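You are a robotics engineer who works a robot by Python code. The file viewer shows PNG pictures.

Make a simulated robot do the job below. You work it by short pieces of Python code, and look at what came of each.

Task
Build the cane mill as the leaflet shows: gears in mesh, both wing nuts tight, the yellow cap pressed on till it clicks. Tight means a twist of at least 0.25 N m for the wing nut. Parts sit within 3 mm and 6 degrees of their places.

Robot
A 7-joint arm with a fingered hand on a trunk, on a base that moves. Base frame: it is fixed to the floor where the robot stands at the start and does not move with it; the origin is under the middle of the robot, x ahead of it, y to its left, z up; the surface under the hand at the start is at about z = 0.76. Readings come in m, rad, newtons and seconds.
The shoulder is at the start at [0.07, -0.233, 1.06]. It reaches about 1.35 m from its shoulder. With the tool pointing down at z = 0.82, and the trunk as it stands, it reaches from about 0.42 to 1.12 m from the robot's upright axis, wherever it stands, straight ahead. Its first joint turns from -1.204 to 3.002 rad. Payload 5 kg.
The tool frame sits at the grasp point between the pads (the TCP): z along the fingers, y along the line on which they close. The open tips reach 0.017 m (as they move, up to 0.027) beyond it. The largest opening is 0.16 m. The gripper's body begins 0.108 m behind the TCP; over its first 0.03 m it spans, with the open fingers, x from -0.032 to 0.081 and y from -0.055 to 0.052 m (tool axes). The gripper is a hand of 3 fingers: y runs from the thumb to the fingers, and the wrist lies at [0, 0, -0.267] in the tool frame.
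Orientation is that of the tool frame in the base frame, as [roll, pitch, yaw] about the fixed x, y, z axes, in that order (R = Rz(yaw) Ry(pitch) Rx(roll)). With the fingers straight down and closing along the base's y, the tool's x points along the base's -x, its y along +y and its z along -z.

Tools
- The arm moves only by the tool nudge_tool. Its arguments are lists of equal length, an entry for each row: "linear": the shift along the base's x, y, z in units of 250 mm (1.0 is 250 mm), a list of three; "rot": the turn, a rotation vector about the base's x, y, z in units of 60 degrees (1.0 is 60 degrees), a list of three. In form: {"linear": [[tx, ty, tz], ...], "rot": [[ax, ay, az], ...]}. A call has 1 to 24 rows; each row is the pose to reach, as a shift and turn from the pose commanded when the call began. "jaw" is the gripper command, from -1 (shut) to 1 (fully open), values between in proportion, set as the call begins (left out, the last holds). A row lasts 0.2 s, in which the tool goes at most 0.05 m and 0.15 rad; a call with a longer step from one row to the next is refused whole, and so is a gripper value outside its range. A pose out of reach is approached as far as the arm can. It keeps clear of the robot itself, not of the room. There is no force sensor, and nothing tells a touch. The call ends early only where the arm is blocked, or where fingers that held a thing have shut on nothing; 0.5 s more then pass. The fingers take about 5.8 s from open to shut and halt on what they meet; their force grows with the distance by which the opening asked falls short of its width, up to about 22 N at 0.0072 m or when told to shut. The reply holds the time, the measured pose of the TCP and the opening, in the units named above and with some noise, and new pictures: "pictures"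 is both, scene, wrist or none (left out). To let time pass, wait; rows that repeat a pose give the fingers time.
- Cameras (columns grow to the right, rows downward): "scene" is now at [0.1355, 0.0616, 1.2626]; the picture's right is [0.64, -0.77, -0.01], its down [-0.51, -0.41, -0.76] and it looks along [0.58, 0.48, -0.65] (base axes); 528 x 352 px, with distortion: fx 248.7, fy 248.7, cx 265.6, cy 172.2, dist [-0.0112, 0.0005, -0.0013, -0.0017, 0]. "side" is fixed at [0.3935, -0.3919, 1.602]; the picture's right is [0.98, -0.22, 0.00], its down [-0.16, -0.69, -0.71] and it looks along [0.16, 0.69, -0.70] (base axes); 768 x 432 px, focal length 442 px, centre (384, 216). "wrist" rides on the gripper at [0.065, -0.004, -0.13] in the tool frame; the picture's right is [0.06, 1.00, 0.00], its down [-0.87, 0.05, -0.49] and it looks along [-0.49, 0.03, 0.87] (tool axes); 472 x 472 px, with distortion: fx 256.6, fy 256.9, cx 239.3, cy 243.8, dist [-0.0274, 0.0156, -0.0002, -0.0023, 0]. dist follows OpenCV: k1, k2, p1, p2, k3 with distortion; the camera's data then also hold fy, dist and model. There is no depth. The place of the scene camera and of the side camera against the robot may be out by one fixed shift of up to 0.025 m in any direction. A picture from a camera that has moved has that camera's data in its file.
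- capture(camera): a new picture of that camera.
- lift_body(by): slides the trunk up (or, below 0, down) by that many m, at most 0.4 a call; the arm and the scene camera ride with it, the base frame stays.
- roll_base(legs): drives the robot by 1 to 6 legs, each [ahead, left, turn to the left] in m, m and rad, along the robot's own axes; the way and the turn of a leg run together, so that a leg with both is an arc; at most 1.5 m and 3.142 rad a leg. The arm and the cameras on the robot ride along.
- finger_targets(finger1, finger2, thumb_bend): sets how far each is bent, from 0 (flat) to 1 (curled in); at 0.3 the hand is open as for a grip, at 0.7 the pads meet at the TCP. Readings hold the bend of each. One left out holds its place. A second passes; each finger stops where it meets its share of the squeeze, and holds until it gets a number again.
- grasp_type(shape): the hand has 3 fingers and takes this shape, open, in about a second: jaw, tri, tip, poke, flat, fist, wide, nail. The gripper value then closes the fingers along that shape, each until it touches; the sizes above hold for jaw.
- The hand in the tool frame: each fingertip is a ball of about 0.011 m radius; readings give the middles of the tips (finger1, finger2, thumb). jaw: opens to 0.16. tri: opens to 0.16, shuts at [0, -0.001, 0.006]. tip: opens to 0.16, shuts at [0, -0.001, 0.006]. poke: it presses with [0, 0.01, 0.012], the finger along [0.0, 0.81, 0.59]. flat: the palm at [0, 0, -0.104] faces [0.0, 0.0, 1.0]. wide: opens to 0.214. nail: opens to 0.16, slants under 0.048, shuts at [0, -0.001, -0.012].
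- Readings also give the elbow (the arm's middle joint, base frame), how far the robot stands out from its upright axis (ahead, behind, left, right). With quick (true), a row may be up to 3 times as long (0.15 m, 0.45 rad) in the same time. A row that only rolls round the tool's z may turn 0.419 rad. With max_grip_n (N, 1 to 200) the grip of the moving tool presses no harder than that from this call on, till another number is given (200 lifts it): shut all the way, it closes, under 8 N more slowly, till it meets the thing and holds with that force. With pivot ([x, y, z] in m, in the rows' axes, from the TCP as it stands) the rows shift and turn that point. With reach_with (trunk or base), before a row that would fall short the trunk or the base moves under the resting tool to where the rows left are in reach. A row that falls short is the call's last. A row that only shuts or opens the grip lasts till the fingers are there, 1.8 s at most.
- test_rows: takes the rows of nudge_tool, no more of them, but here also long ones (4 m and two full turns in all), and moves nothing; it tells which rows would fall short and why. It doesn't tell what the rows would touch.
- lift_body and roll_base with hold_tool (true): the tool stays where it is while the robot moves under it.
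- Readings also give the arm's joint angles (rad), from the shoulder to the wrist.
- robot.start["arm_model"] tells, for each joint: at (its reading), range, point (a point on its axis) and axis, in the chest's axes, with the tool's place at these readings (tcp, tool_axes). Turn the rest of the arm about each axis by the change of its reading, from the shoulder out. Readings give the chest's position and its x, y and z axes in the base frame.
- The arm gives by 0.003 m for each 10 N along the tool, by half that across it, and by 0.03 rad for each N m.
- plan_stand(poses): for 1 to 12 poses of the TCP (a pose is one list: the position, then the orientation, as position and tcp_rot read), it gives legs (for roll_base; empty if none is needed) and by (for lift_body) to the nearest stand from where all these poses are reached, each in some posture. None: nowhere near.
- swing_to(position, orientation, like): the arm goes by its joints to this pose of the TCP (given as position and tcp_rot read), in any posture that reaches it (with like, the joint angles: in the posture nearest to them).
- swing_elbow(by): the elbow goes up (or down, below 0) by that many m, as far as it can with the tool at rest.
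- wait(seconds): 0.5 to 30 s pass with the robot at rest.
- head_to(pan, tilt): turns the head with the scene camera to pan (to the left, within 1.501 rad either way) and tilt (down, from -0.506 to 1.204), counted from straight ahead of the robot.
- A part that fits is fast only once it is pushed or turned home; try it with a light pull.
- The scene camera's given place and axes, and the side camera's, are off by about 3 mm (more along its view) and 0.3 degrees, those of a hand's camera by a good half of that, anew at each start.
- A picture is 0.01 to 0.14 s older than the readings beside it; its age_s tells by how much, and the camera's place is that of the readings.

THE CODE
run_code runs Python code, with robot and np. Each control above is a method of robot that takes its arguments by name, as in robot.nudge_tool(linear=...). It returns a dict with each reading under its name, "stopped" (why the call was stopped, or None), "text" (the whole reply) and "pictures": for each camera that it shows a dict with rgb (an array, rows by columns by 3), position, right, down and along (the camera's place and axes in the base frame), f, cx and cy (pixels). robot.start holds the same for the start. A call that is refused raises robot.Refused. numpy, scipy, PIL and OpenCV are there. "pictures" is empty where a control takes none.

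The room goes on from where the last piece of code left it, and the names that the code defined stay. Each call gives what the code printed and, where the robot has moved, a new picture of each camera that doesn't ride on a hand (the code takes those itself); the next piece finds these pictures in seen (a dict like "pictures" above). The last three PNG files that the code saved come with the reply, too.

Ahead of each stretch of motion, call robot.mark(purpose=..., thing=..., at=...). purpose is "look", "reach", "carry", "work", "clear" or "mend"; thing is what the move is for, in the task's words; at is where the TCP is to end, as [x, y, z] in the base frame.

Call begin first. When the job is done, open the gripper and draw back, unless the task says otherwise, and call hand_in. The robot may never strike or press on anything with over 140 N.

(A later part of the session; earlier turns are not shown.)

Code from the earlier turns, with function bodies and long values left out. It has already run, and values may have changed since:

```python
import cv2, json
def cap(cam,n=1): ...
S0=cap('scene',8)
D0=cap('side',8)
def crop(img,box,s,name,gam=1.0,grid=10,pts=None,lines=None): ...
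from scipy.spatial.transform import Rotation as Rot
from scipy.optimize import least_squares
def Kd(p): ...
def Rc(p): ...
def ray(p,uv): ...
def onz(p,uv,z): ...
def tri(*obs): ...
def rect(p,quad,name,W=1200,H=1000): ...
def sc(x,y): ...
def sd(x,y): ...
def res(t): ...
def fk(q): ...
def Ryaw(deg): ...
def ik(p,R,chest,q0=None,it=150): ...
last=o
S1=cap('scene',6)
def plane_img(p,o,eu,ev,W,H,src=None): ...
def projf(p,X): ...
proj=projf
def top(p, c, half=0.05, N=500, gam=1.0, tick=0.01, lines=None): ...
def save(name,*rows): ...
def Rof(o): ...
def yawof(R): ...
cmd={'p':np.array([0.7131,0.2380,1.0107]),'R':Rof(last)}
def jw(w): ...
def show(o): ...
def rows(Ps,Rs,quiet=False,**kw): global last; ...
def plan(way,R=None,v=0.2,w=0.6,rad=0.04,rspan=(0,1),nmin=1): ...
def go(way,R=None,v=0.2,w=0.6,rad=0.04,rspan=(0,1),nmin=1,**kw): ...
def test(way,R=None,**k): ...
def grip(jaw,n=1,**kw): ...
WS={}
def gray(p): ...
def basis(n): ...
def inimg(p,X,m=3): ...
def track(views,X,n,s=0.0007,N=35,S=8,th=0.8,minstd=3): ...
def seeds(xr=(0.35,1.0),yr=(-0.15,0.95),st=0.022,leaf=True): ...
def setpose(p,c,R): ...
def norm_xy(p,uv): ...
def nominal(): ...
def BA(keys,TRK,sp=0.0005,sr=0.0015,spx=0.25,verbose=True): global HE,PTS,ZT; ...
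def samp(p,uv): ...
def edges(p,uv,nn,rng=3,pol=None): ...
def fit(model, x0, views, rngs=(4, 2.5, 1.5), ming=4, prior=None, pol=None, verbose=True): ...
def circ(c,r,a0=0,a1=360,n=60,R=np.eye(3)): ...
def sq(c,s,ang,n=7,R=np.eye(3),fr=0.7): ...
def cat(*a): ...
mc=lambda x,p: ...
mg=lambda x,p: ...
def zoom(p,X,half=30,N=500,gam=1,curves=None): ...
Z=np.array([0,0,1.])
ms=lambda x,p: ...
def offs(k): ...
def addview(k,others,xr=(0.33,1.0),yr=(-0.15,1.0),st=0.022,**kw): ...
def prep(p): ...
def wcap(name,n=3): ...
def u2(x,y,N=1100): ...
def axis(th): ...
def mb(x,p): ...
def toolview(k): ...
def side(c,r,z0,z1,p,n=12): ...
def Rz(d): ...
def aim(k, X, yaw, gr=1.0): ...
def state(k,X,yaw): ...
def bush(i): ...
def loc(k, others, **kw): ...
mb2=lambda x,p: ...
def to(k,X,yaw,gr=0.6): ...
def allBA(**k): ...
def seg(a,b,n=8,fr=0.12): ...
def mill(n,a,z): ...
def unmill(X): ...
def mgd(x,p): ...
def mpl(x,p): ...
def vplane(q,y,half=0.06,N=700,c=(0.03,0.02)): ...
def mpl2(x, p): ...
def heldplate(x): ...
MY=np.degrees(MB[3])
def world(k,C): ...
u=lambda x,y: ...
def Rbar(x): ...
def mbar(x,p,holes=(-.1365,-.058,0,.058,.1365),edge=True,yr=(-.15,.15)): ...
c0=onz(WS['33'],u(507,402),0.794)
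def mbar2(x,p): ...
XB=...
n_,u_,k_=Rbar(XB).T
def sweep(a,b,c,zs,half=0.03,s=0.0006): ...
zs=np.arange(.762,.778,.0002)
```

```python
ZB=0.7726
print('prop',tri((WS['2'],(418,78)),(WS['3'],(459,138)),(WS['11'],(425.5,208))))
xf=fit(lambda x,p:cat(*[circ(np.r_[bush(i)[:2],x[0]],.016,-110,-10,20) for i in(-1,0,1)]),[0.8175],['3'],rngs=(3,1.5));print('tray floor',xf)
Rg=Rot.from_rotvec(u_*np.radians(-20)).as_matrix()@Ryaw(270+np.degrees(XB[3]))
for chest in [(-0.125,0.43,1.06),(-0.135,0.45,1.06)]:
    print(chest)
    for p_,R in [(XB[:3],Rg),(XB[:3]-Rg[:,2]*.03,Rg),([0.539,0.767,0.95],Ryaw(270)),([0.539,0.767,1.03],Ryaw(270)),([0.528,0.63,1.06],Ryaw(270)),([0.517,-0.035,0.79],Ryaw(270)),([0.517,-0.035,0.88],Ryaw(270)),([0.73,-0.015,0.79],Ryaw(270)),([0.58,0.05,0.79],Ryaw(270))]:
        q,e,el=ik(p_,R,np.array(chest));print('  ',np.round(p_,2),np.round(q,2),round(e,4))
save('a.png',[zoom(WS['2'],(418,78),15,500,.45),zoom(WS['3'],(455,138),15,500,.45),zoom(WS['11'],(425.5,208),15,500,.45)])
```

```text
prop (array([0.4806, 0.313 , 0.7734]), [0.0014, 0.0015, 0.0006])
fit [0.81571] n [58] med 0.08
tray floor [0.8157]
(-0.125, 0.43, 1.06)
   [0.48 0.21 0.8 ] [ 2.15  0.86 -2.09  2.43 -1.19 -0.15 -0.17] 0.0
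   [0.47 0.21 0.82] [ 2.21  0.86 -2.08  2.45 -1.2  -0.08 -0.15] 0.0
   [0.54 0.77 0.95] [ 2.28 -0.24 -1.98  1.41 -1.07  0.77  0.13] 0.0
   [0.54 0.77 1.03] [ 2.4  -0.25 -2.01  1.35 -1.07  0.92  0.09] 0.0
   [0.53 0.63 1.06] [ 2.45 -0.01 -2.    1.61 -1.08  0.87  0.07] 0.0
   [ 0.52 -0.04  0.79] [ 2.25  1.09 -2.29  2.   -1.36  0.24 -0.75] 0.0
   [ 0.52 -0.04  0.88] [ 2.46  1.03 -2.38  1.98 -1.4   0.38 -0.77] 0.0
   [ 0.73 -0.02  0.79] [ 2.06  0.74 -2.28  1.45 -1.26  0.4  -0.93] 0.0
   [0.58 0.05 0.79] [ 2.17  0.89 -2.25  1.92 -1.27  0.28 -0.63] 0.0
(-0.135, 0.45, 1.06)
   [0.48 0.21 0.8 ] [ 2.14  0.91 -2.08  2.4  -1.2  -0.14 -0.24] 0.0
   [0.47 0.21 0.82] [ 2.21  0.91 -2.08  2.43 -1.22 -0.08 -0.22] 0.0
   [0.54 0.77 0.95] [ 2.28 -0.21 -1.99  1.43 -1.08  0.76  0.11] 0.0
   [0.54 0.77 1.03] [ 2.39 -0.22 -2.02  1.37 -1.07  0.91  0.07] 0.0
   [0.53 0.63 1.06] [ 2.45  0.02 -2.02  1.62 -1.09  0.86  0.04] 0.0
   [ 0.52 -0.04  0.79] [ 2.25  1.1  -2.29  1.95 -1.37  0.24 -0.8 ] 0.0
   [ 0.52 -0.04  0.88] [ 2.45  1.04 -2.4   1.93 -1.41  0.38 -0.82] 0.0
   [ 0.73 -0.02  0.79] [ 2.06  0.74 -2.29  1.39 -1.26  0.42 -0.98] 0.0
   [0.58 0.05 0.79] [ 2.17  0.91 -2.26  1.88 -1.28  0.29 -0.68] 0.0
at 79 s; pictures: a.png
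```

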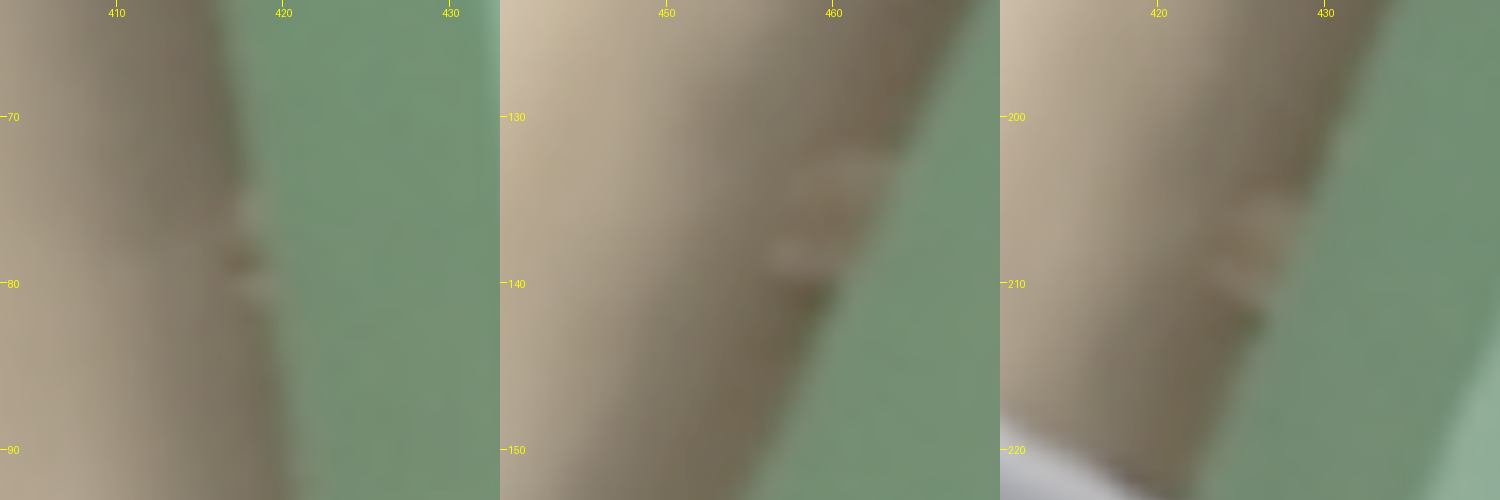

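```python
E=XB[:3]-n_*XB[6]/2;hx=np.cross(u_,Z)
F=E-hx*0.0107+Z*(0.7829-E[2]);TG=F-Rg@[0,0.0335,0.0063];print(TG)
robot.mark(purpose='reach',thing='top bar',at=list(TG))
b0=np.array(last['robot x, y, heading'])
o=robot.roll_base(legs=[[-0.06,0.025,0]]);last=o;b1=np.array(o['robot x, y, heading']);print(b0,b1,o['stopped'])
cmd['p']=np.array(o['position'])-offs('33')[0];cmd['R']=Rz(np.degrees(b1[2]-b0[2]))@cmd['R'];show(o)
P_,R_=to('33',TG-Rg[:,2]*0.022,Rg,gr=0.3)
tx=test([P_,P_+Rg[:,2]*0.022],R_);print(tx)
if tx.startswith('every'):
    go([P_-Rg[:,2]*0.02,P_],R_,v=0.1,w=0.4,jaw=jw(0.055));wcap('34');loc('34',['33','2','22','32'],st=0.012,xr=(.38,.7),yr=(0,.6))
    print(WS['34']['bp']-(TG-Rg[:,2]*0.022))
    x=fit(mbar2,XB,['34'],rngs=(3,2,1.2),prior=[1,1,1,1,1,1]+[1e-6]*6);print((x-XB)[:6]*1e3)
    save('a.png',[zoom(WS['34'],(236,236),236,1000,gam=.8,curves=[mbar2(x,0)])])
```

```text
[0.4761 0.2096 0.8003]
[-0.0678  0.4034 -0.    ] [-0.1278  0.4293 -0.002 ] None
t 80.7 stop None p [0.417  0.2348 0.8697] err mm [0.  0.7 0.8] yaw 276.29 rerr deg [0.17 0.14 0.12] w 0.0638
   tips [[0.0152, 0.042, 0.0075], [-0.0149, 0.0426, 0.007], [0.0001, -0.0447, 0.0048]] bend [0.54, 0.54, 0.54] q [2.351, 0.717, -2.11, 2.349, -1.183, 0.408, -0.127]
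every row is in reach
fingertips at the last pose, as now bent (base frame): [[0.441, 0.191, 0.778], [0.438, 0.22, 0.778], [0.52, 0.215, 0.81]]
t 82.4 stop None p [0.4686 0.2094 0.8212] err mm [-0.   1.4  1.1] yaw 276.46 rerr deg [0.01 0.08 0.24] w 0.0536
   tips [[0.0149, 0.0379, 0.0072], [-0.0148, 0.0374, 0.0073], [0.0002, -0.0396, 0.0051]] bend [0.56, 0.56, 0.57] q [2.29, 0.806, -2.171, 2.457, -1.133, -0.084, -0.122]
tracks 34 34
loc 34 [ 0.01 -0.17 -0.45 -1.07  0.7  -0.12] med px 0.031
[-0.0001  0.001  -0.0001]
fit [0.47673, 0.2098, 0.79703, 0.10802, 0.00038, -0.48351, 0.04374, 0.00852, 0.00524, 0.31966, 0.01567, 0.13844] n [185] med 0.15
[-0.0425  0.1597  0.2713 -1.1536  0.4003  4.4575]
at 82 s; pictures: scene, side, a.png
```

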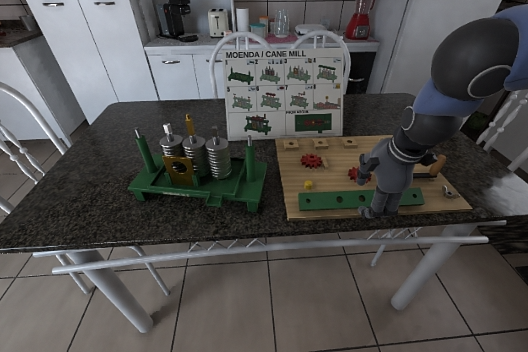

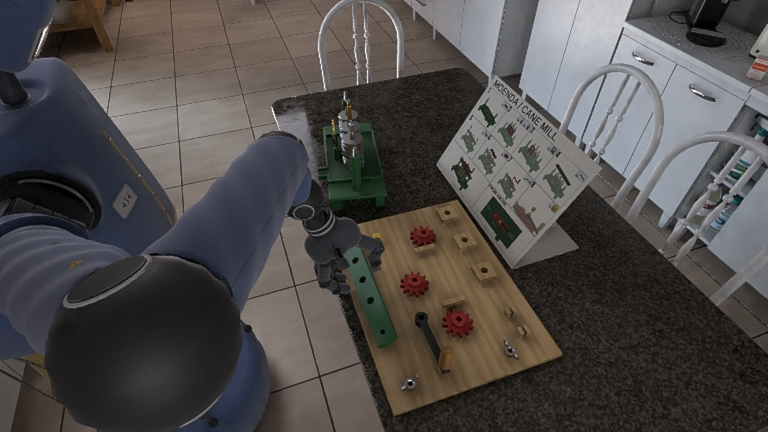

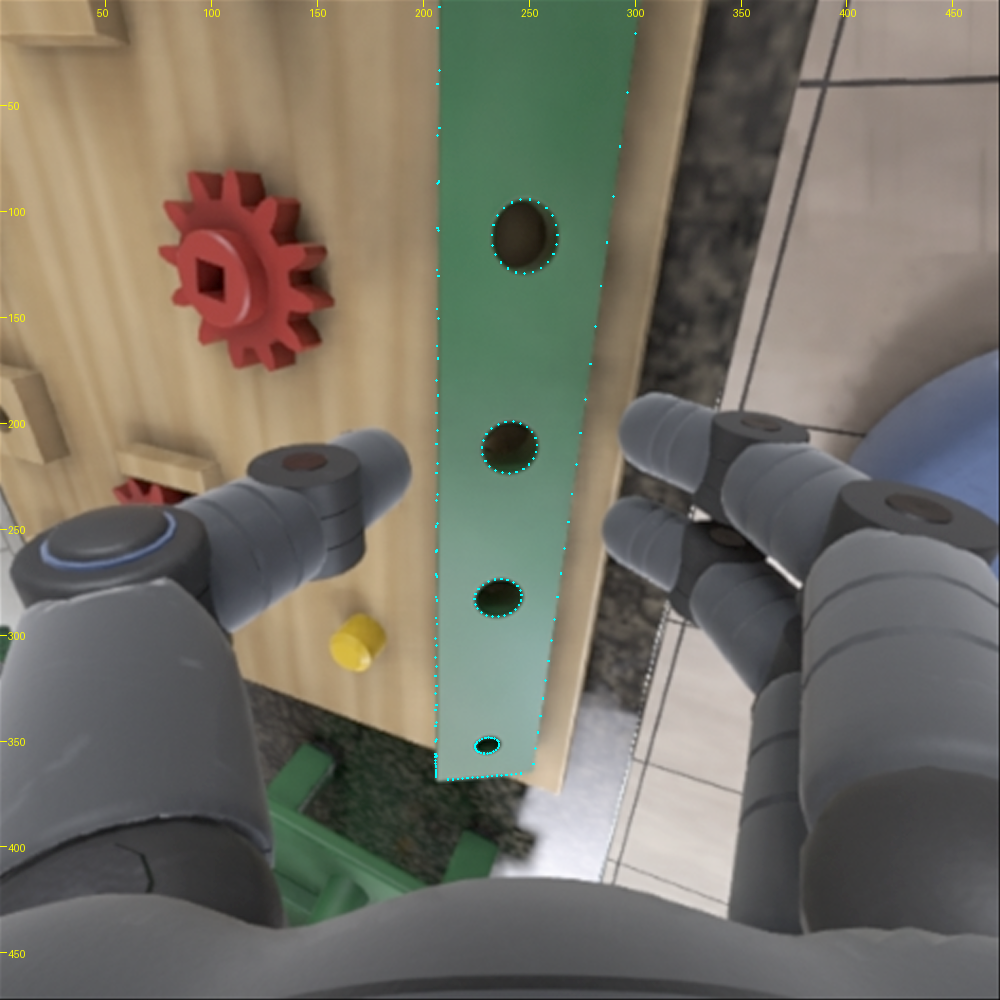

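```python
def ball(c,r,p,a0=0,a1=360,n=40):
    d=np.array(c)-p['position'];D=np.linalg.norm(d);d/=D;a=np.cross(p['down'],d);a/=np.linalg.norm(a);b=np.cross(d,a)
    return circ(np.array(c)-d*r*r/D,r*np.sqrt(1-r*r/D/D),a0,a1,n,np.c_[a,b,d])
R0=Ryaw(270);rws=[]
for k in ['0','34']:
    q=toolview(k);rws.append([zoom(q,R0@t,32,450,.8,curves=[ball(R0@t,.011,q)]) for t in (WS[k]['tips'] if k!='0' else np.array([[.015,.0905,.006],[-.015,.0905,.006],[0,-.092,.005]]))])
save('a.png',*rws)
```

```text
at 82 s; pictures: a.png
```

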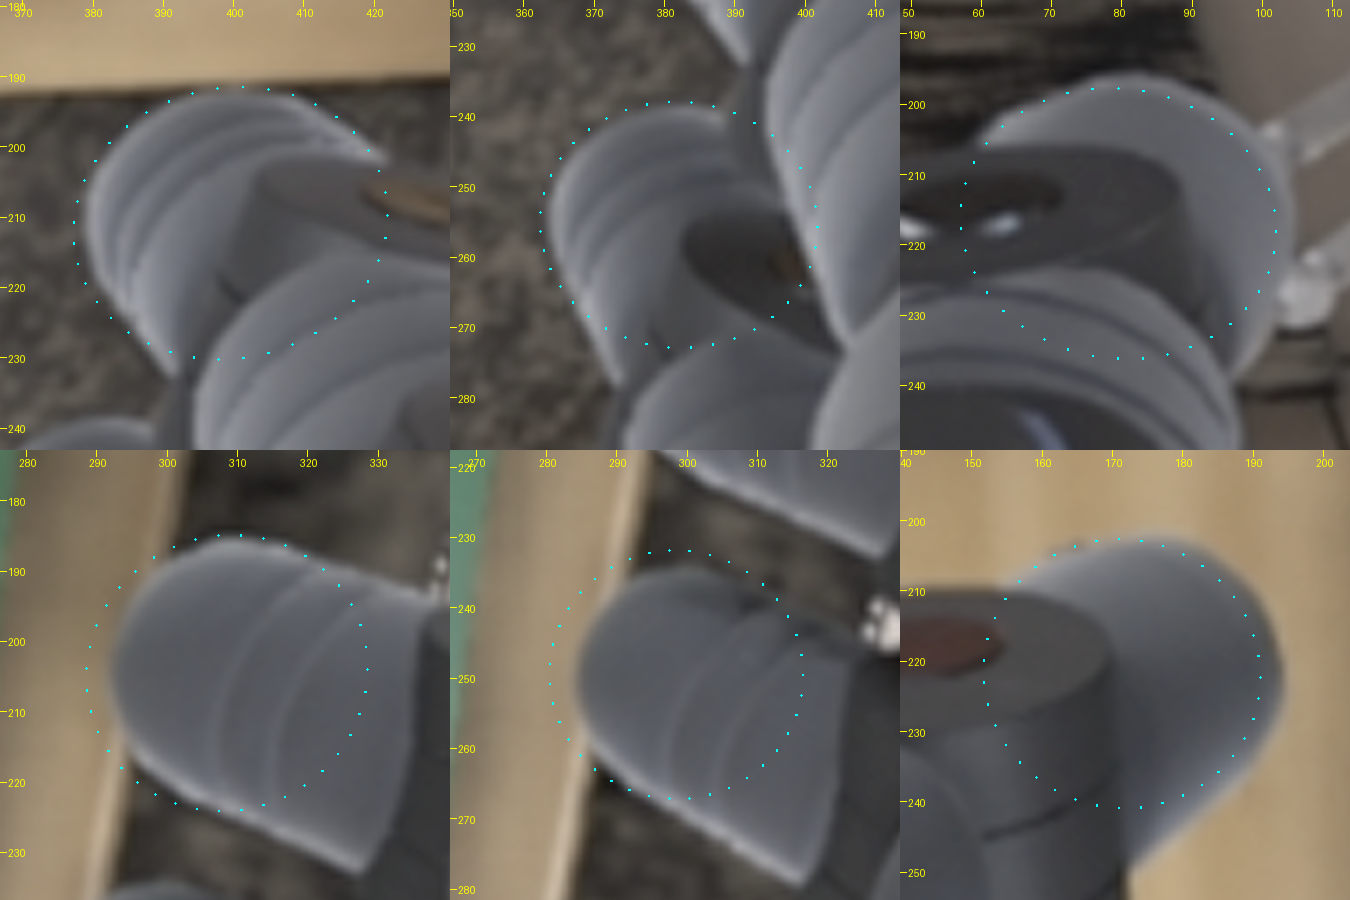

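```python
dp,_=offs('34')
go(TG-dp+Z*0.0012,v=0.04);wcap('35')
rows([TG-dp],[cmd['R']],jaw=-1);
if last['grip_width']>0.047: grip(-1)
wcap('36');loc('36',['33','34'],st=0.012,xr=(.38,.7),yr=(0,.6))
x=fit(mbar2,XB,['36'],rngs=(5,3,2,1.2),prior=[1,1,1,1,1,1]+[1e-6]*6);print((x-XB)[:6]*1e3,WS['36']['bp']-TG)
save('a.png',[zoom(WS['35'],(243,230),130,700,gam=.8),zoom(WS['36'],(243,230),130,700,gam=.8,curves=[mbar2(x,0)])])
```

```text
t 83.7 stop None p [0.4765 0.2088 0.8024] err mm [0.3 0.9 1.6] yaw 276.41 rerr deg [0.06 0.14 0.18] w 0.0544
   tips [[0.0151, 0.0389, 0.0072], [-0.0149, 0.0383, 0.008], [0.0002, -0.0396, 0.0051]] bend [0.56, 0.56, 0.57] q [2.248, 0.803, -2.182, 2.442, -1.124, -0.124, -0.14]
t 84.4 stop None p [0.477  0.2089 0.8022] err mm [0.8 1.  2.6] yaw 276.41 rerr deg [0.04 0.25 0.18] w 0.0465
   tips [[0.0151, 0.0389, 0.0072], [-0.0149, 0.0383, 0.008], [0.0002, -0.0314, 0.0053]] bend [0.56, 0.56, 0.61] q [2.246, 0.801, -2.182, 2.438, -1.124, -0.122, -0.141]
tracks 36 44
loc 36 [-0.   -0.42 -0.78 -1.65  1.37  2.12] med px 0.083
fit [0.47352, 0.20905, 0.79598, 0.13296, -0.00185, -0.39835, 0.04374, 0.00852, 0.00524, 0.31966, 0.01567, 0.13844] n [180] med 0.17
[-3.2526 -0.596  -0.7732 23.7864 -1.8293 89.6136] [ 0.0004 -0.0005  0.0004]
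at 85 s; pictures: scene, side, a.png
```

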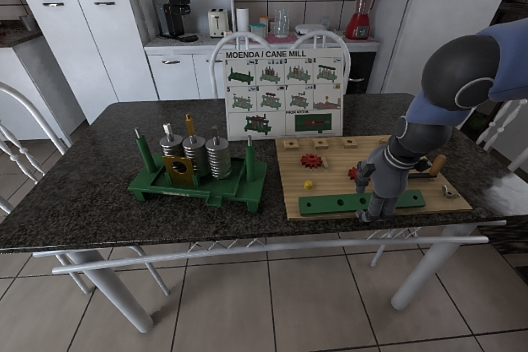

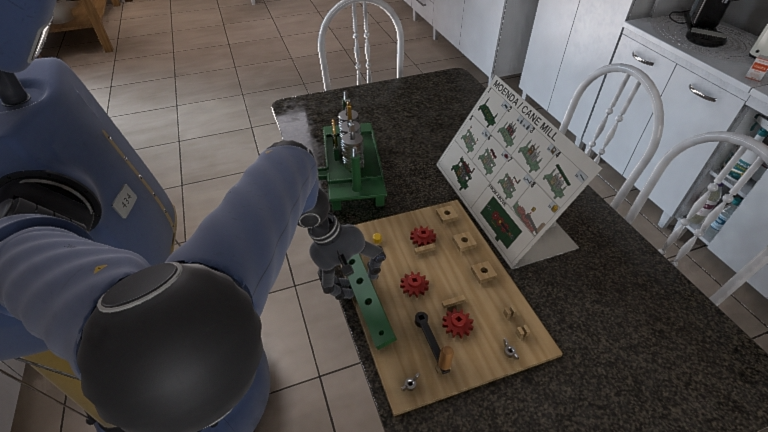

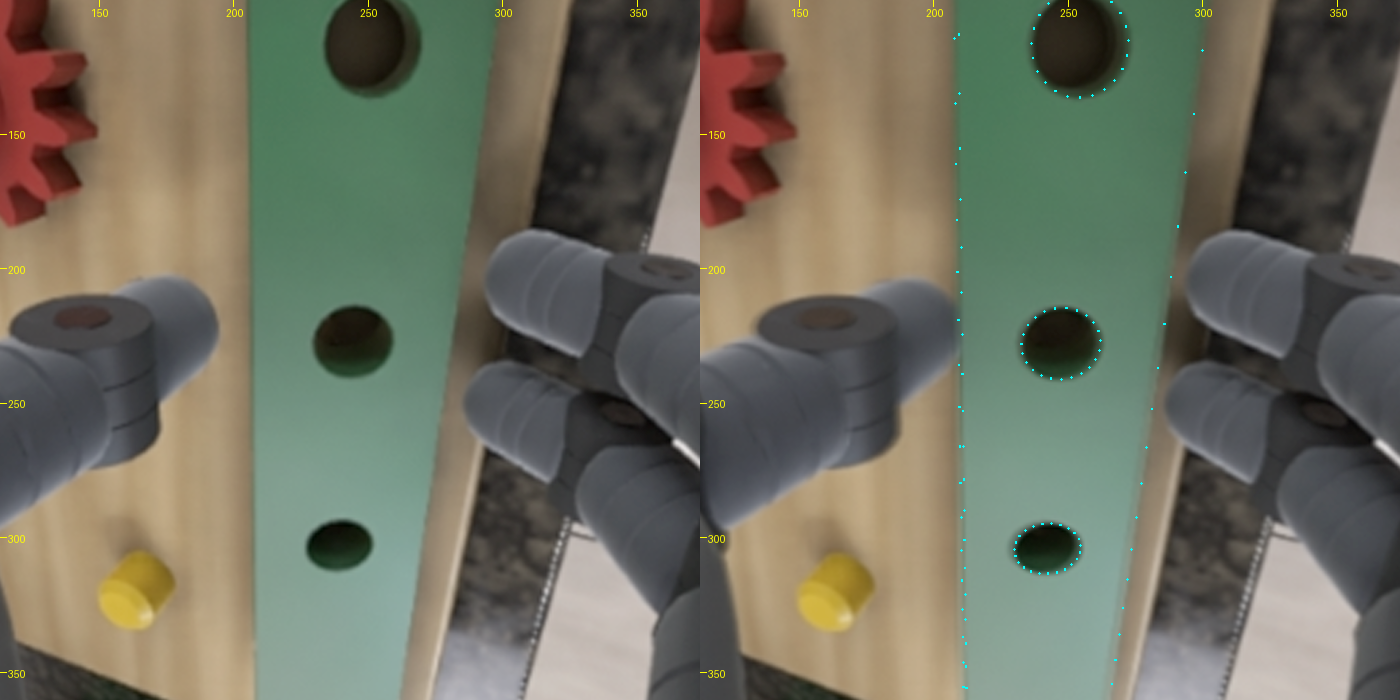

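```python
last=robot.wait(seconds=0.5);show(last)
wcap('37');loc('37',['33','34'],st=0.012,xr=(.38,.7),yr=(0,.6))
x=fit(mbar2,x,['37'],rngs=(5,3,2,1.2),prior=[1,1,1,1,1,1]+[1e-6]*6);print((x-XB)[:6]*1e3,np.degrees(x[3:6]),WS['37']['bp']-TG)
p=WS['37'];print('tips in bar frame',(p['bp']+p['tips']@p['bR'].T-x[:3])@Rbar(x),p['bp']+p['tips']@p['bR'].T)
save('a.png',[zoom(WS['37'],(243,250),150,1000,gam=.8,curves=[mbar2(x,0)])])
```

```text
t 85.4 stop None p [0.4744 0.2097 0.7989] err mm [-1.8  1.8 -0.7] yaw 276.41 rerr deg [-0.04  0.53  0.18] w 0.0439
   tips [[0.0152, 0.0374, 0.0058], [-0.0146, 0.0371, 0.0061], [-0.0002, -0.0239, 0.0032]] bend [0.57, 0.57, 0.62] q [2.244, 0.801, -2.182, 2.44, -1.124, -0.12, -0.14]
tracks 37 42
loc 37 [ 0.15 -0.26 -0.19 -0.87  0.52 -0.5 ] med px 0.059
fit [0.4673, 0.20797, 0.79606, 0.12171, -0.00964, -0.41037, 0.04374, 0.00852, 0.00524, 0.31966, 0.01567, 0.13844] n [133] med 0.14
[-9.4764 -1.6696 -0.6903 12.5358 -9.6162 77.5959] [  6.9735  -0.5521 -23.5126] [-0.0019 -0.0004 -0.0009]
tips in bar frame [[-0.0302 -0.0144 -0.003 ]
 [-0.0295  0.0154 -0.0032]
 [ 0.0314  0.0002 -0.0047]] [[0.4428 0.1904 0.7814]
 [0.4398 0.22   0.7812]
 [0.4976 0.212  0.8043]]
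at 85 s; pictures: scene, side, a.png
```

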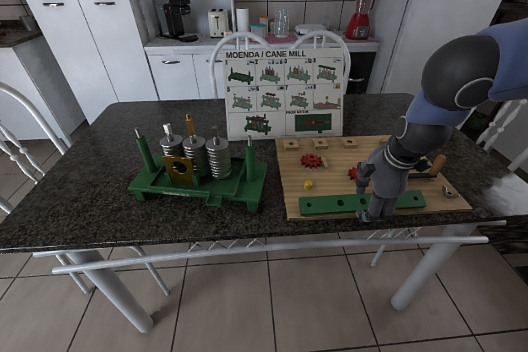

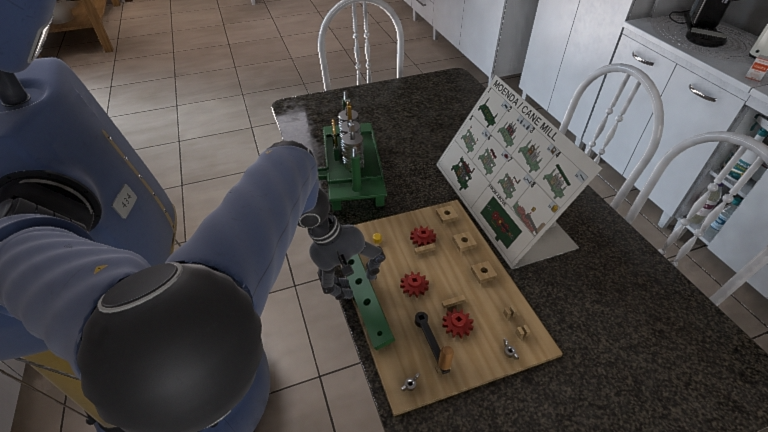

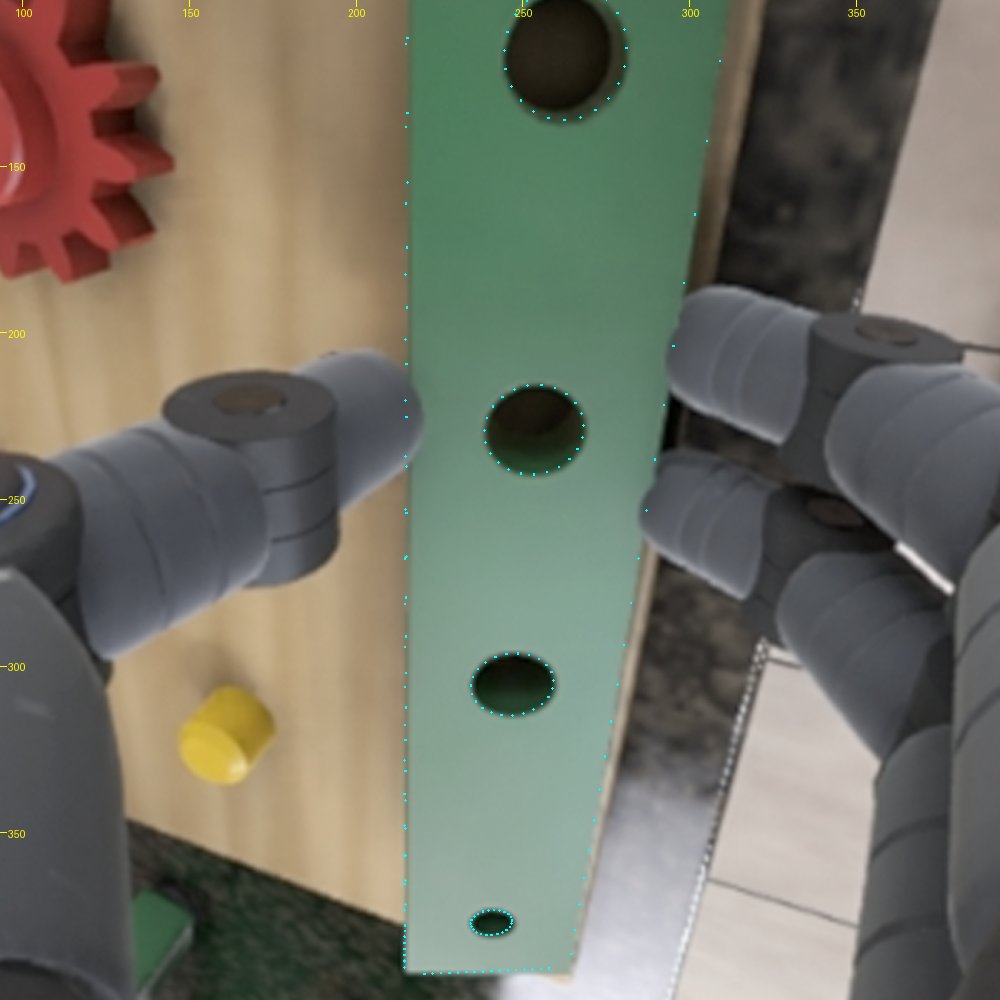

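```python
def mbar3(x,p):
    c=x[:3];R=Rbar(x);n,u_,k=R.T;w=x[6]/2;L=x[9]/2
    o=[circ(c+u_*a,x[7] if abs(a)<.1 else x[8],n=36 if abs(a)<.1 else 16,R=R) for a in (-.058,0,.058,x[11])]
    o+=[seg(c+u_*a+n*w*s,c+u_*b+n*w*s,16,0.02) for s in(-1,1) for a,b in[(-.11,-.03),(.03,L)]]
    o+=[seg(c+u_*L+n*w,c+u_*L-n*w,16)]
    return cat(*o)
def pnpbar(p,uvs,x0):
    def f(y):
        R=Rbar(y);n,u_,k=R.T;X=[y[:3]+u_*a for a in(-.058,0,.058,XB[11])]+[y[:3]+u_*XB[9]/2+s*n*XB[6]/2 for s in(1,-1)]
        return (proj(p,X)-np.array(uvs)).ravel()
    r=least_squares(f,x0[:6],x_scale=1e-3);return np.r_[r.x,x0[6:]]
z_=lambda a,b:(243+(a-499.5)*.3,250+(b-499.5)*.3)
x=pnpbar(p,[z_(565,57),z_(535,430),z_(513,684),z_(492,922),z_(405,974),z_(570,971)],x)
x=fit(mbar3,x,['37'],rngs=(3,2,1.2),prior=[1,1,1,1,1,1]+[1e-6]*6);print(np.degrees(x[3:6]))
print('tips in bar frame',(p['bp']+p['tips']@p['bR'].T-x[:3])@Rbar(x),'low bottom',x[:3]+Rbar(x)@[-.022,0,-.016])
x37=x
save('a.png',[zoom(WS['37'],(243,250),150,1000,gam=.8,curves=[mbar3(x,0)])])
```

```text
fit [0.46747, 0.20877, 0.79486, 0.12562, -0.00162, -0.34869, 0.04374, 0.00852, 0.00524, 0.31966, 0.01567, 0.13844] n [192] med 0.15
[  7.1972  -0.0926 -19.9784]
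tips in bar frame [[-0.0298 -0.0151 -0.0035]
 [-0.0291  0.0147 -0.0039]
 [ 0.0317 -0.0006 -0.0015]] low bottom [0.4524 0.2068 0.7723]
at 85 s; pictures: a.png
```

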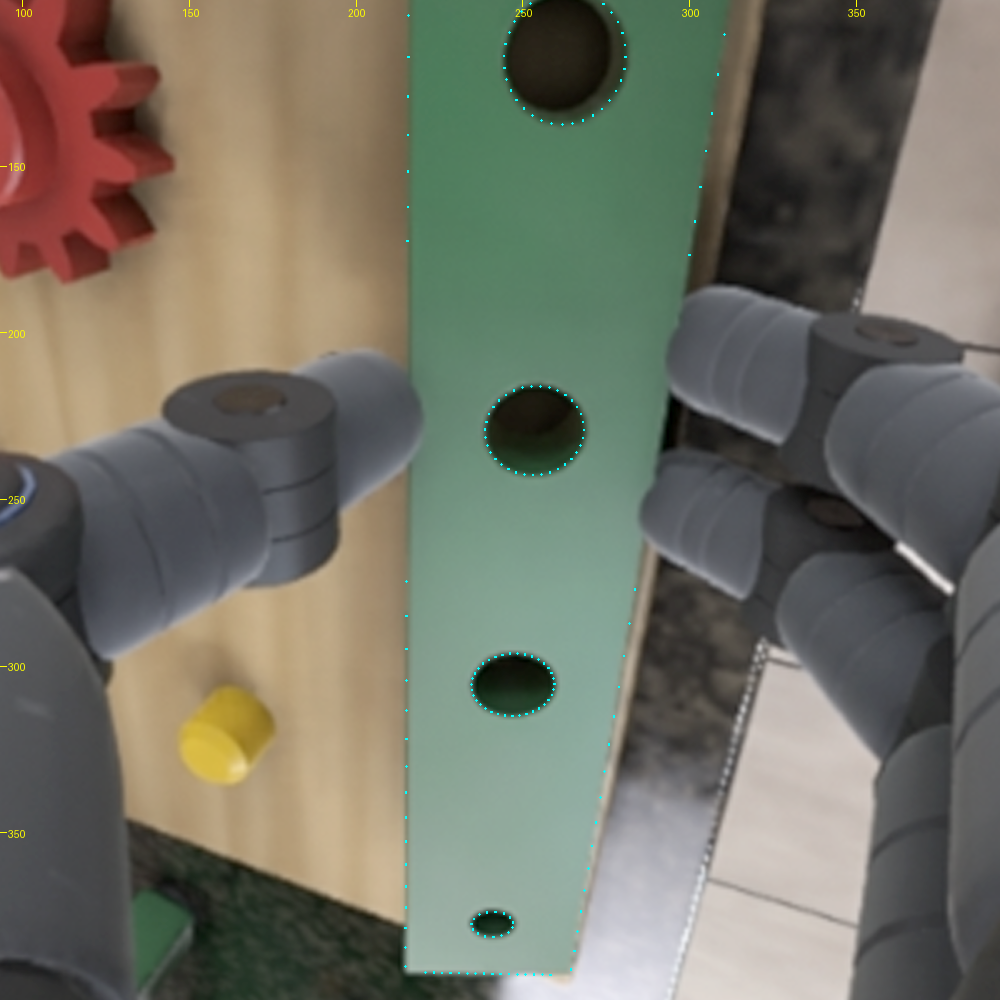

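```python
robot.mark(purpose='carry',thing='top bar',at=list(mill(0,0,0.94)))
def barhand(k,x0):
    q=toolview(k);y=fit(mbar3,x0,[q],rngs=(5,3,2,1.2),prior=[1,1,1,1,1,1]+[1e-6]*6,verbose=False);print('bar in hand',np.round(y[:3]*1e3,2),np.round(np.degrees(y[3:6]),2));return y
p=WS['37'];Rr=R0@p['bR'].T
xh=np.r_[Rr@(x37[:3]-p['bp']),Rot.from_matrix(Rr@Rbar(x37)).as_euler('ZXY'),XB[6:]];xh=barhand('37',xh)
c=cmd['p']
go([c+Z*0.02,c+Z*0.045],276,v=0.04,rspan=(.35,1));wcap('38');xh=barhand('38',xh)
save('a.png',[zoom(toolview('38'),(236,236),236,1000,gam=.8,curves=[mbar3(xh,0)])])
```

```text
bar in hand [-7.85  0.33 -1.99] [ 0.79  0.21 -0.52]
t 87.3 stop None p [0.4772 0.2094 0.844 ] err mm [ 1.   1.5 -0.6] yaw 276.29 rerr deg [0.05 0.1  0.29] w 0.0417
   tips [[0.0155, 0.0358, 0.0065], [-0.0157, 0.0354, 0.0053], [0.0005, -0.0248, 0.0034]] bend [0.57, 0.57, 0.62] q [2.295, 0.726, -2.166, 2.225, -1.197, 0.363, -0.274]
bar in hand [-7.07 -0.29 -1.64] [ 0.78 -0.22 -1.47]
at 87 s; pictures: scene, side, a.png
```

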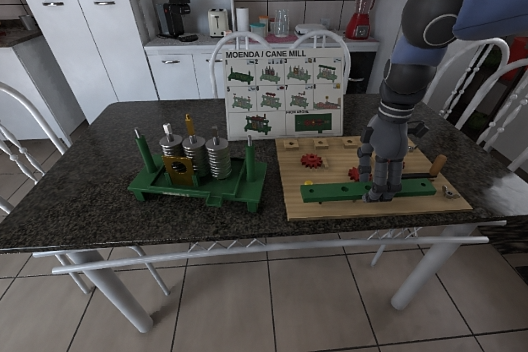

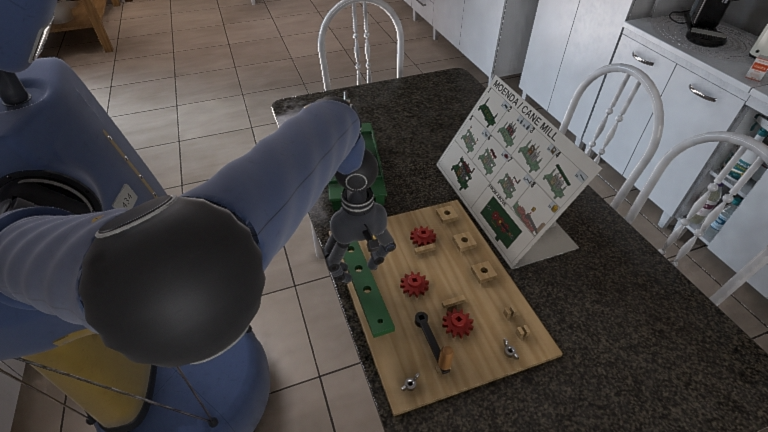

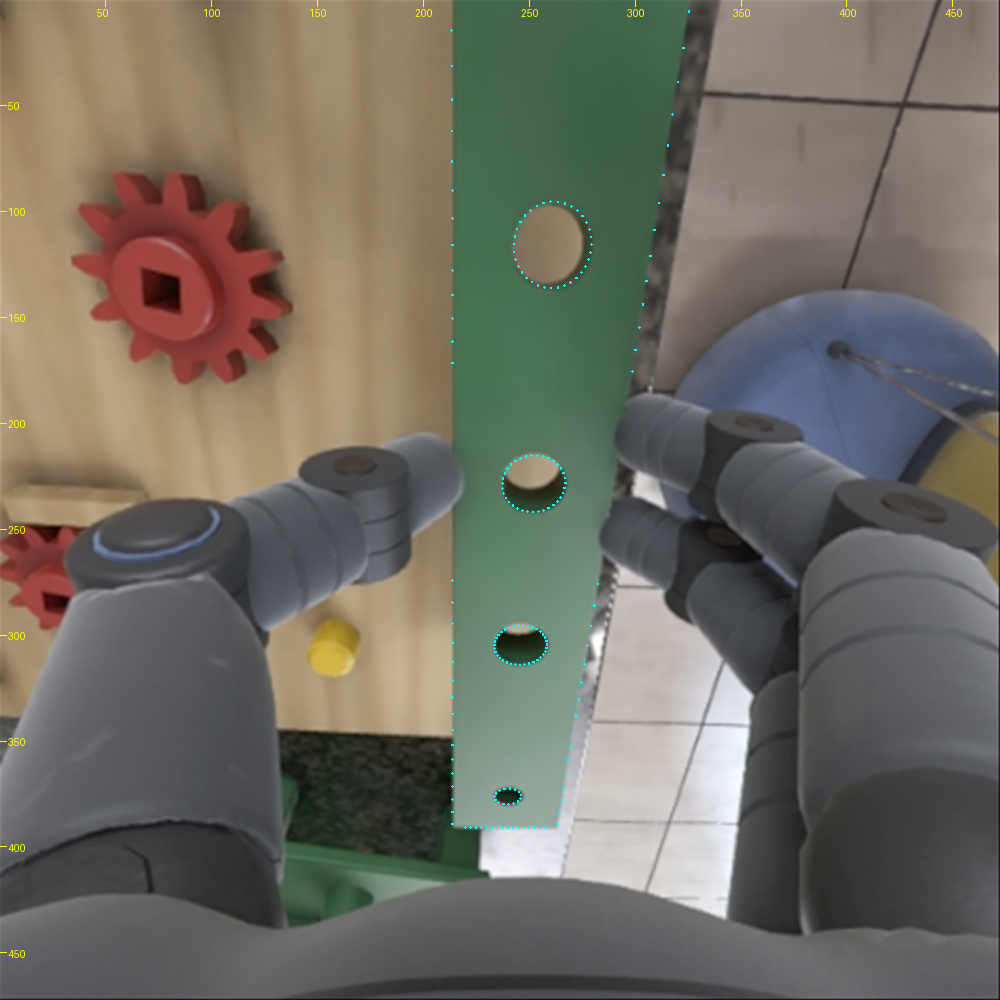

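```python
def heldbar(x): return {'t':R0.T@(x[:3]-Rbar(x)[:,2]*.016),'R':R0.T@Rbar(x)}
held=heldbar(xh)
pin=tri((WS['32'],(225+(217-499.5)*.24,170+(462-499.5)*.24)),(WS['16'],u(515,445)),(WS['22'],u(504,637)));print(pin,unmill(pin[0]))
P_,R_=aim('32',mill(0,0,0.999),MY,gr=0.3)
c=cmd['p']
go([[0.485,0.25,1.0],[0.515,0.45,1.035],P_+Z*0.015,P_],R_,v=0.16,rad=0.08,rspan=(.2,.8));wcap('39');loc('39',['16','22','32','10'])
xh=barhand('39',xh);held=heldbar(xh);e,r_=state('39',mill(0,0,0.999),MY)
save('a.png',[zoom(WS['39'],(236,236),236,1000,gam=.8,curves=[world('39',mbar3(xh,0)),cat(*[circ(mill(0,a,.9615),.0078) for a in(-.058,.058)],circ(mill(0,0,.993),.0037),*[circ(mill(0,a,.952),.0045) for a in(-.137,.137)])])])
```

```text
(array([0.528 , 0.6309, 0.9914]), [0.0004, 0.0006, 0.0004]) [-0.      0.0004  0.9914]
t 92.5 stop None p [0.5356 0.6292 1.0141] err mm [-0.1  0.4 -0.9] yaw 264.83 rerr deg [-0.    0.09  0.21] w 0.0416
   tips [[0.0155, 0.0358, 0.0065], [-0.0157, 0.0354, 0.0053], [0.0005, -0.0248, 0.0034]] bend [0.57, 0.57, 0.62] q [2.339, 0.007, -1.918, 1.609, -1.187, 0.775, 0.134]
tracks 39 215
loc 39 [ 0.11 -0.14  0.38  0.22 -0.45 -0.26] med px 0.018
bar in hand [-7.2   0.07 -2.38] [ 0.74 -0.06 -0.68]
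held - target mm [ 0.19 -0.34 -2.27] deg [0.22 0.88 0.19]
at 93 s; pictures: scene, side, a.png
```

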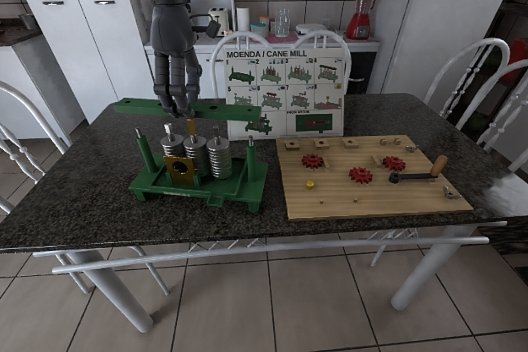

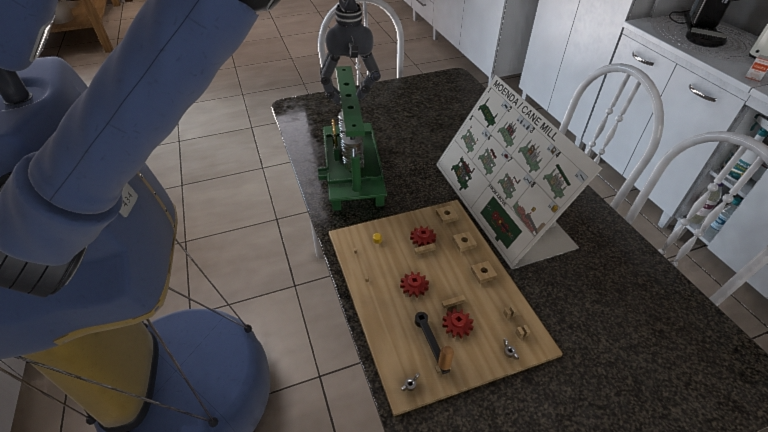

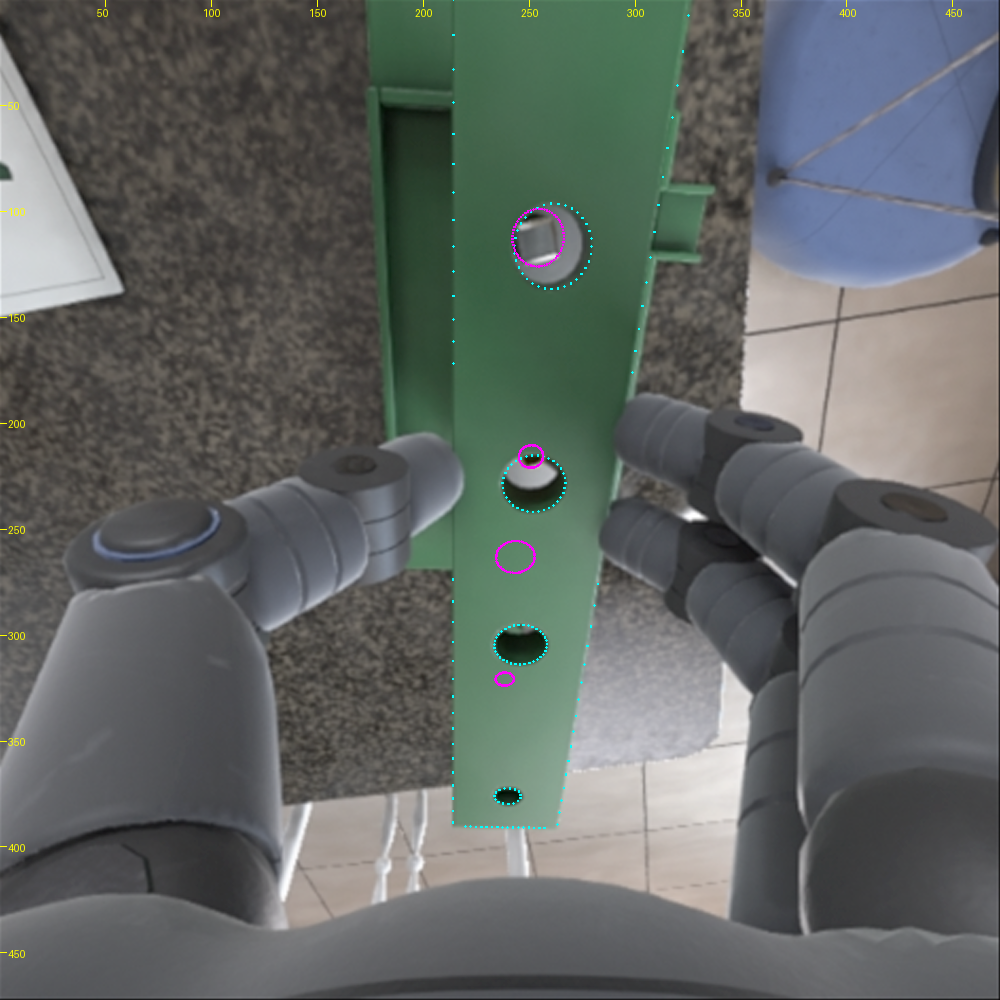

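```python
def step(k,X,yaw,gr=(0.5,0.5,0.8),gp=1.0):
    e,r_=state(k,X,yaw);dR=Rot.from_rotvec(-np.radians(r_)*gr).as_matrix();R=dR@cmd['R']
    return cmd['p']-e*[gp,gp,1]-(R-cmd['R'])@held['t'],R
P_,R_=step('39',mill(0,0,0.956),MY,gr=(.5,.4,.8),gp=.6)
go([P_+Z*.035,P_],R_,v=0.03,rad=.002,rspan=(0,.3));wcap('40');loc('40',['16','22','39'])
xh=barhand('40',xh);held=heldbar(xh);e,r_=state('40',mill(0,0,0.956),MY)
def shafts(): return cat(*[circ(mill(0,a,.9615),.0078) for a in(-.058,.058)],circ(mill(0,0,.9925),.003),*[circ(mill(0,a,.952),.0045) for a in(-.137,.137)])
save('a.png',[zoom(WS['40'],(246,250),160,1000,gam=.8,curves=[world('40',mbar3(xh,0)),shafts()])])
```

```text
held - target mm [ 0.19 -0.34 40.73] deg [0.22 0.88 0.19]
t 94.8 stop None p [0.5358 0.6288 0.9736] err mm [ 0.3 -0.2 -0.8] yaw 264.37 rerr deg [ 0.23 -0.09 -0.09] w 0.0416
   tips [[0.0155, 0.0358, 0.0065], [-0.0157, 0.0354, 0.0053], [0.0005, -0.0248, 0.0034]] bend [0.57, 0.57, 0.62] q [2.295, 0.012, -1.927, 1.653, -1.148, 0.707, 0.188]
tracks 40 202
loc 40 [-0.22 -0.4  -0.34 -0.63  0.09  0.28] med px 0.017
bar in hand [-7.13  0.15 -2.68] [ 0.82  0.09 -0.5 ]
held - target mm [ 0.09 -0.22 -0.71] deg [ 0.44  0.58 -0.19]
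at 95 s; pictures: scene, side, a.png
```

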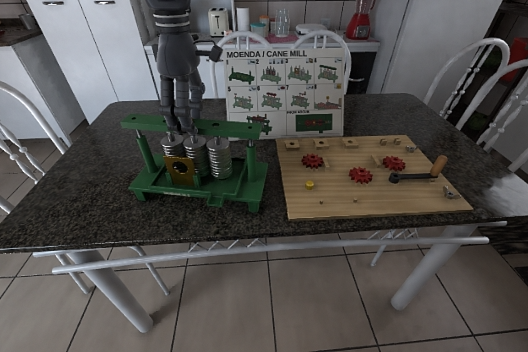

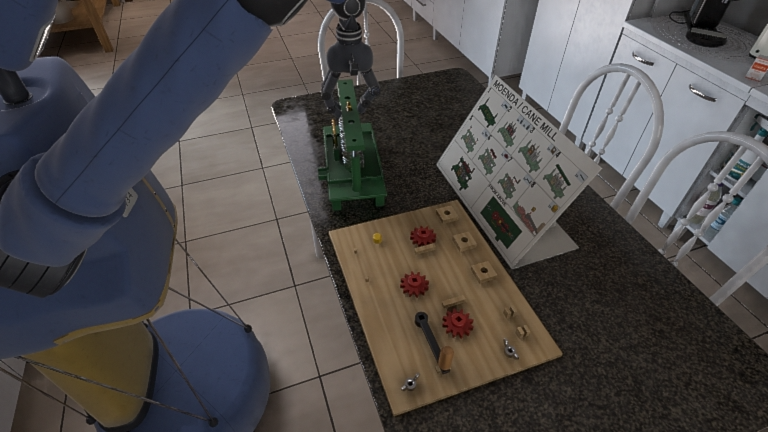

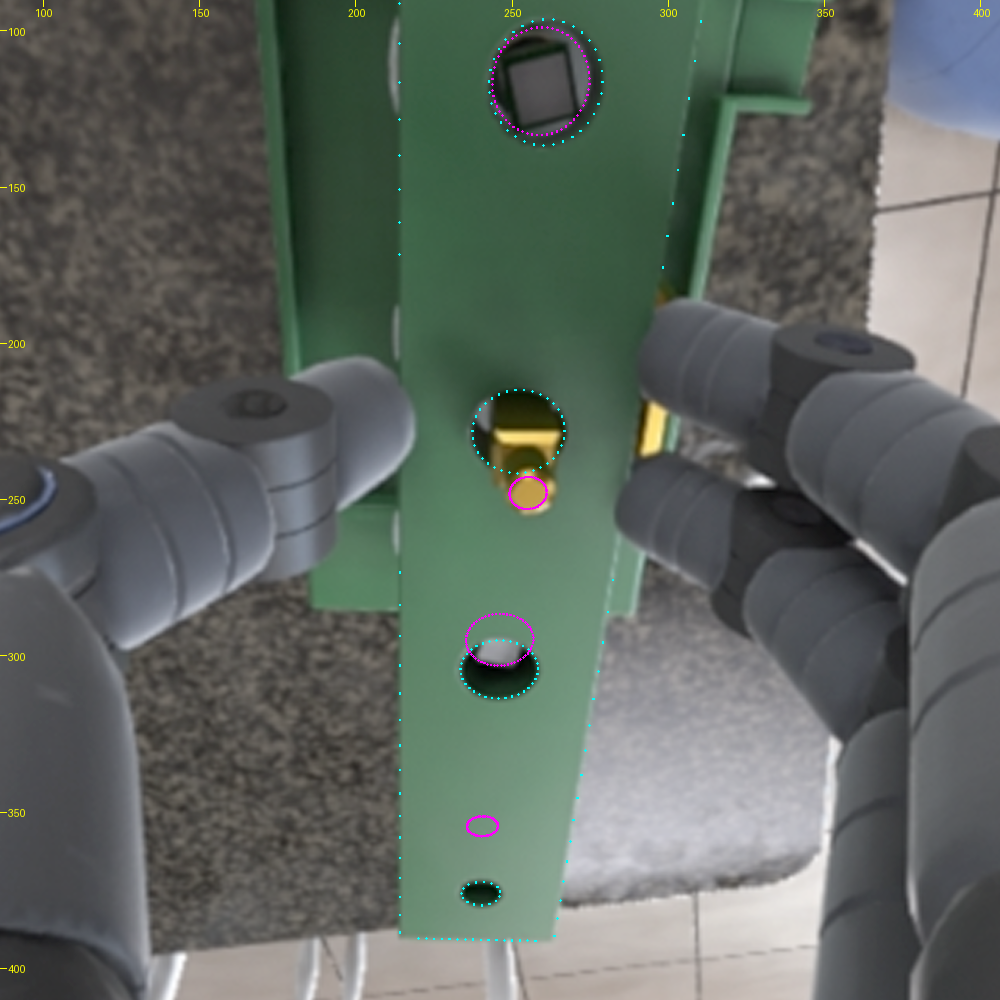

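```python
P_,R_=step('40',mill(0,0,0.941),MY,gr=(.5,.3,.7),gp=.6)
go([P_+Z*.012,P_],R_,v=0.02,rad=.001,rspan=(0,.2));wcap('41');loc('41',['22','39','40'])
xh=barhand('41',xh);held=heldbar(xh);e,r_=state('41',mill(0,0,0.941),MY)
if abs(r_[0])<0.9 and abs(e[2])<0.0015:
    P_,R_=step('41',mill(0,0,0.9205),MY,gr=(.5,.3,.3),gp=.4)
    go(P_,R_,v=0.025);wcap('42');loc('42',['22','39','40'])
    xh=barhand('42',xh);held=heldbar(xh);e,r_=state('42',mill(0,0,0.9205),MY);k='42'
else: k='41'
S2=cap('scene',4)
save('a.png',[zoom(WS[k],(246,250),160,1000,gam=.8,curves=[world(k,mbar3(xh,0)),shafts()])])
crop(S2,(110,100,290,220),7,'b.png',.7)
```

```text
held - target mm [ 0.09 -0.22 14.29] deg [ 0.44  0.58 -0.19]
t 96.0 stop None p [0.536  0.6307 0.96  ] err mm [ 0.6  1.5 -0.1] yaw 264.89 rerr deg [0.12 0.23 0.29] w 0.0416
   tips [[0.0155, 0.0358, 0.0065], [-0.0157, 0.0354, 0.0053], [0.0005, -0.0248, 0.0034]] bend [0.57, 0.57, 0.62] q [2.281, 0.005, -1.934, 1.658, -1.147, 0.691, 0.188]
tracks 41 198
loc 41 [-0.17 -1.14 -0.19 -2.17 -0.63 -0.29] med px 0.025
bar in hand [-7.   -0.12 -2.26] [ 0.6  -0.46 -1.2 ]
held - target mm [ 0.75 -0.82  0.28] deg [-0.65 -0.06  0.01]
held - target mm [ 0.75 -0.82 20.78] deg [-0.65 -0.06  0.01]
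t 97.5 stop None p [0.5366 0.63   0.9401] err mm [1.5 0.6 0.8] yaw 264.77 rerr deg [0.24 0.12 0.18] w 0.0416
   tips [[0.0155, 0.0358, 0.0065], [-0.0157, 0.0354, 0.0053], [0.0005, -0.0248, 0.0034]] bend [0.57, 0.57, 0.62] q [2.253, 0.01, -1.932, 1.676, -1.133, 0.656, 0.206]
tracks 42 173
loc 42 [-1.02 -0.25  0.42 -0.26  0.06  0.37] med px 0.023
bar in hand [-6.85  0.22 -3.49] [ 0.7  -0.07 -1.99]
held - target mm [0.78 0.01 0.42] deg [ 0.18 -0.87  0.04]
at 97 s; pictures: scene, side, a.png, b.png
```

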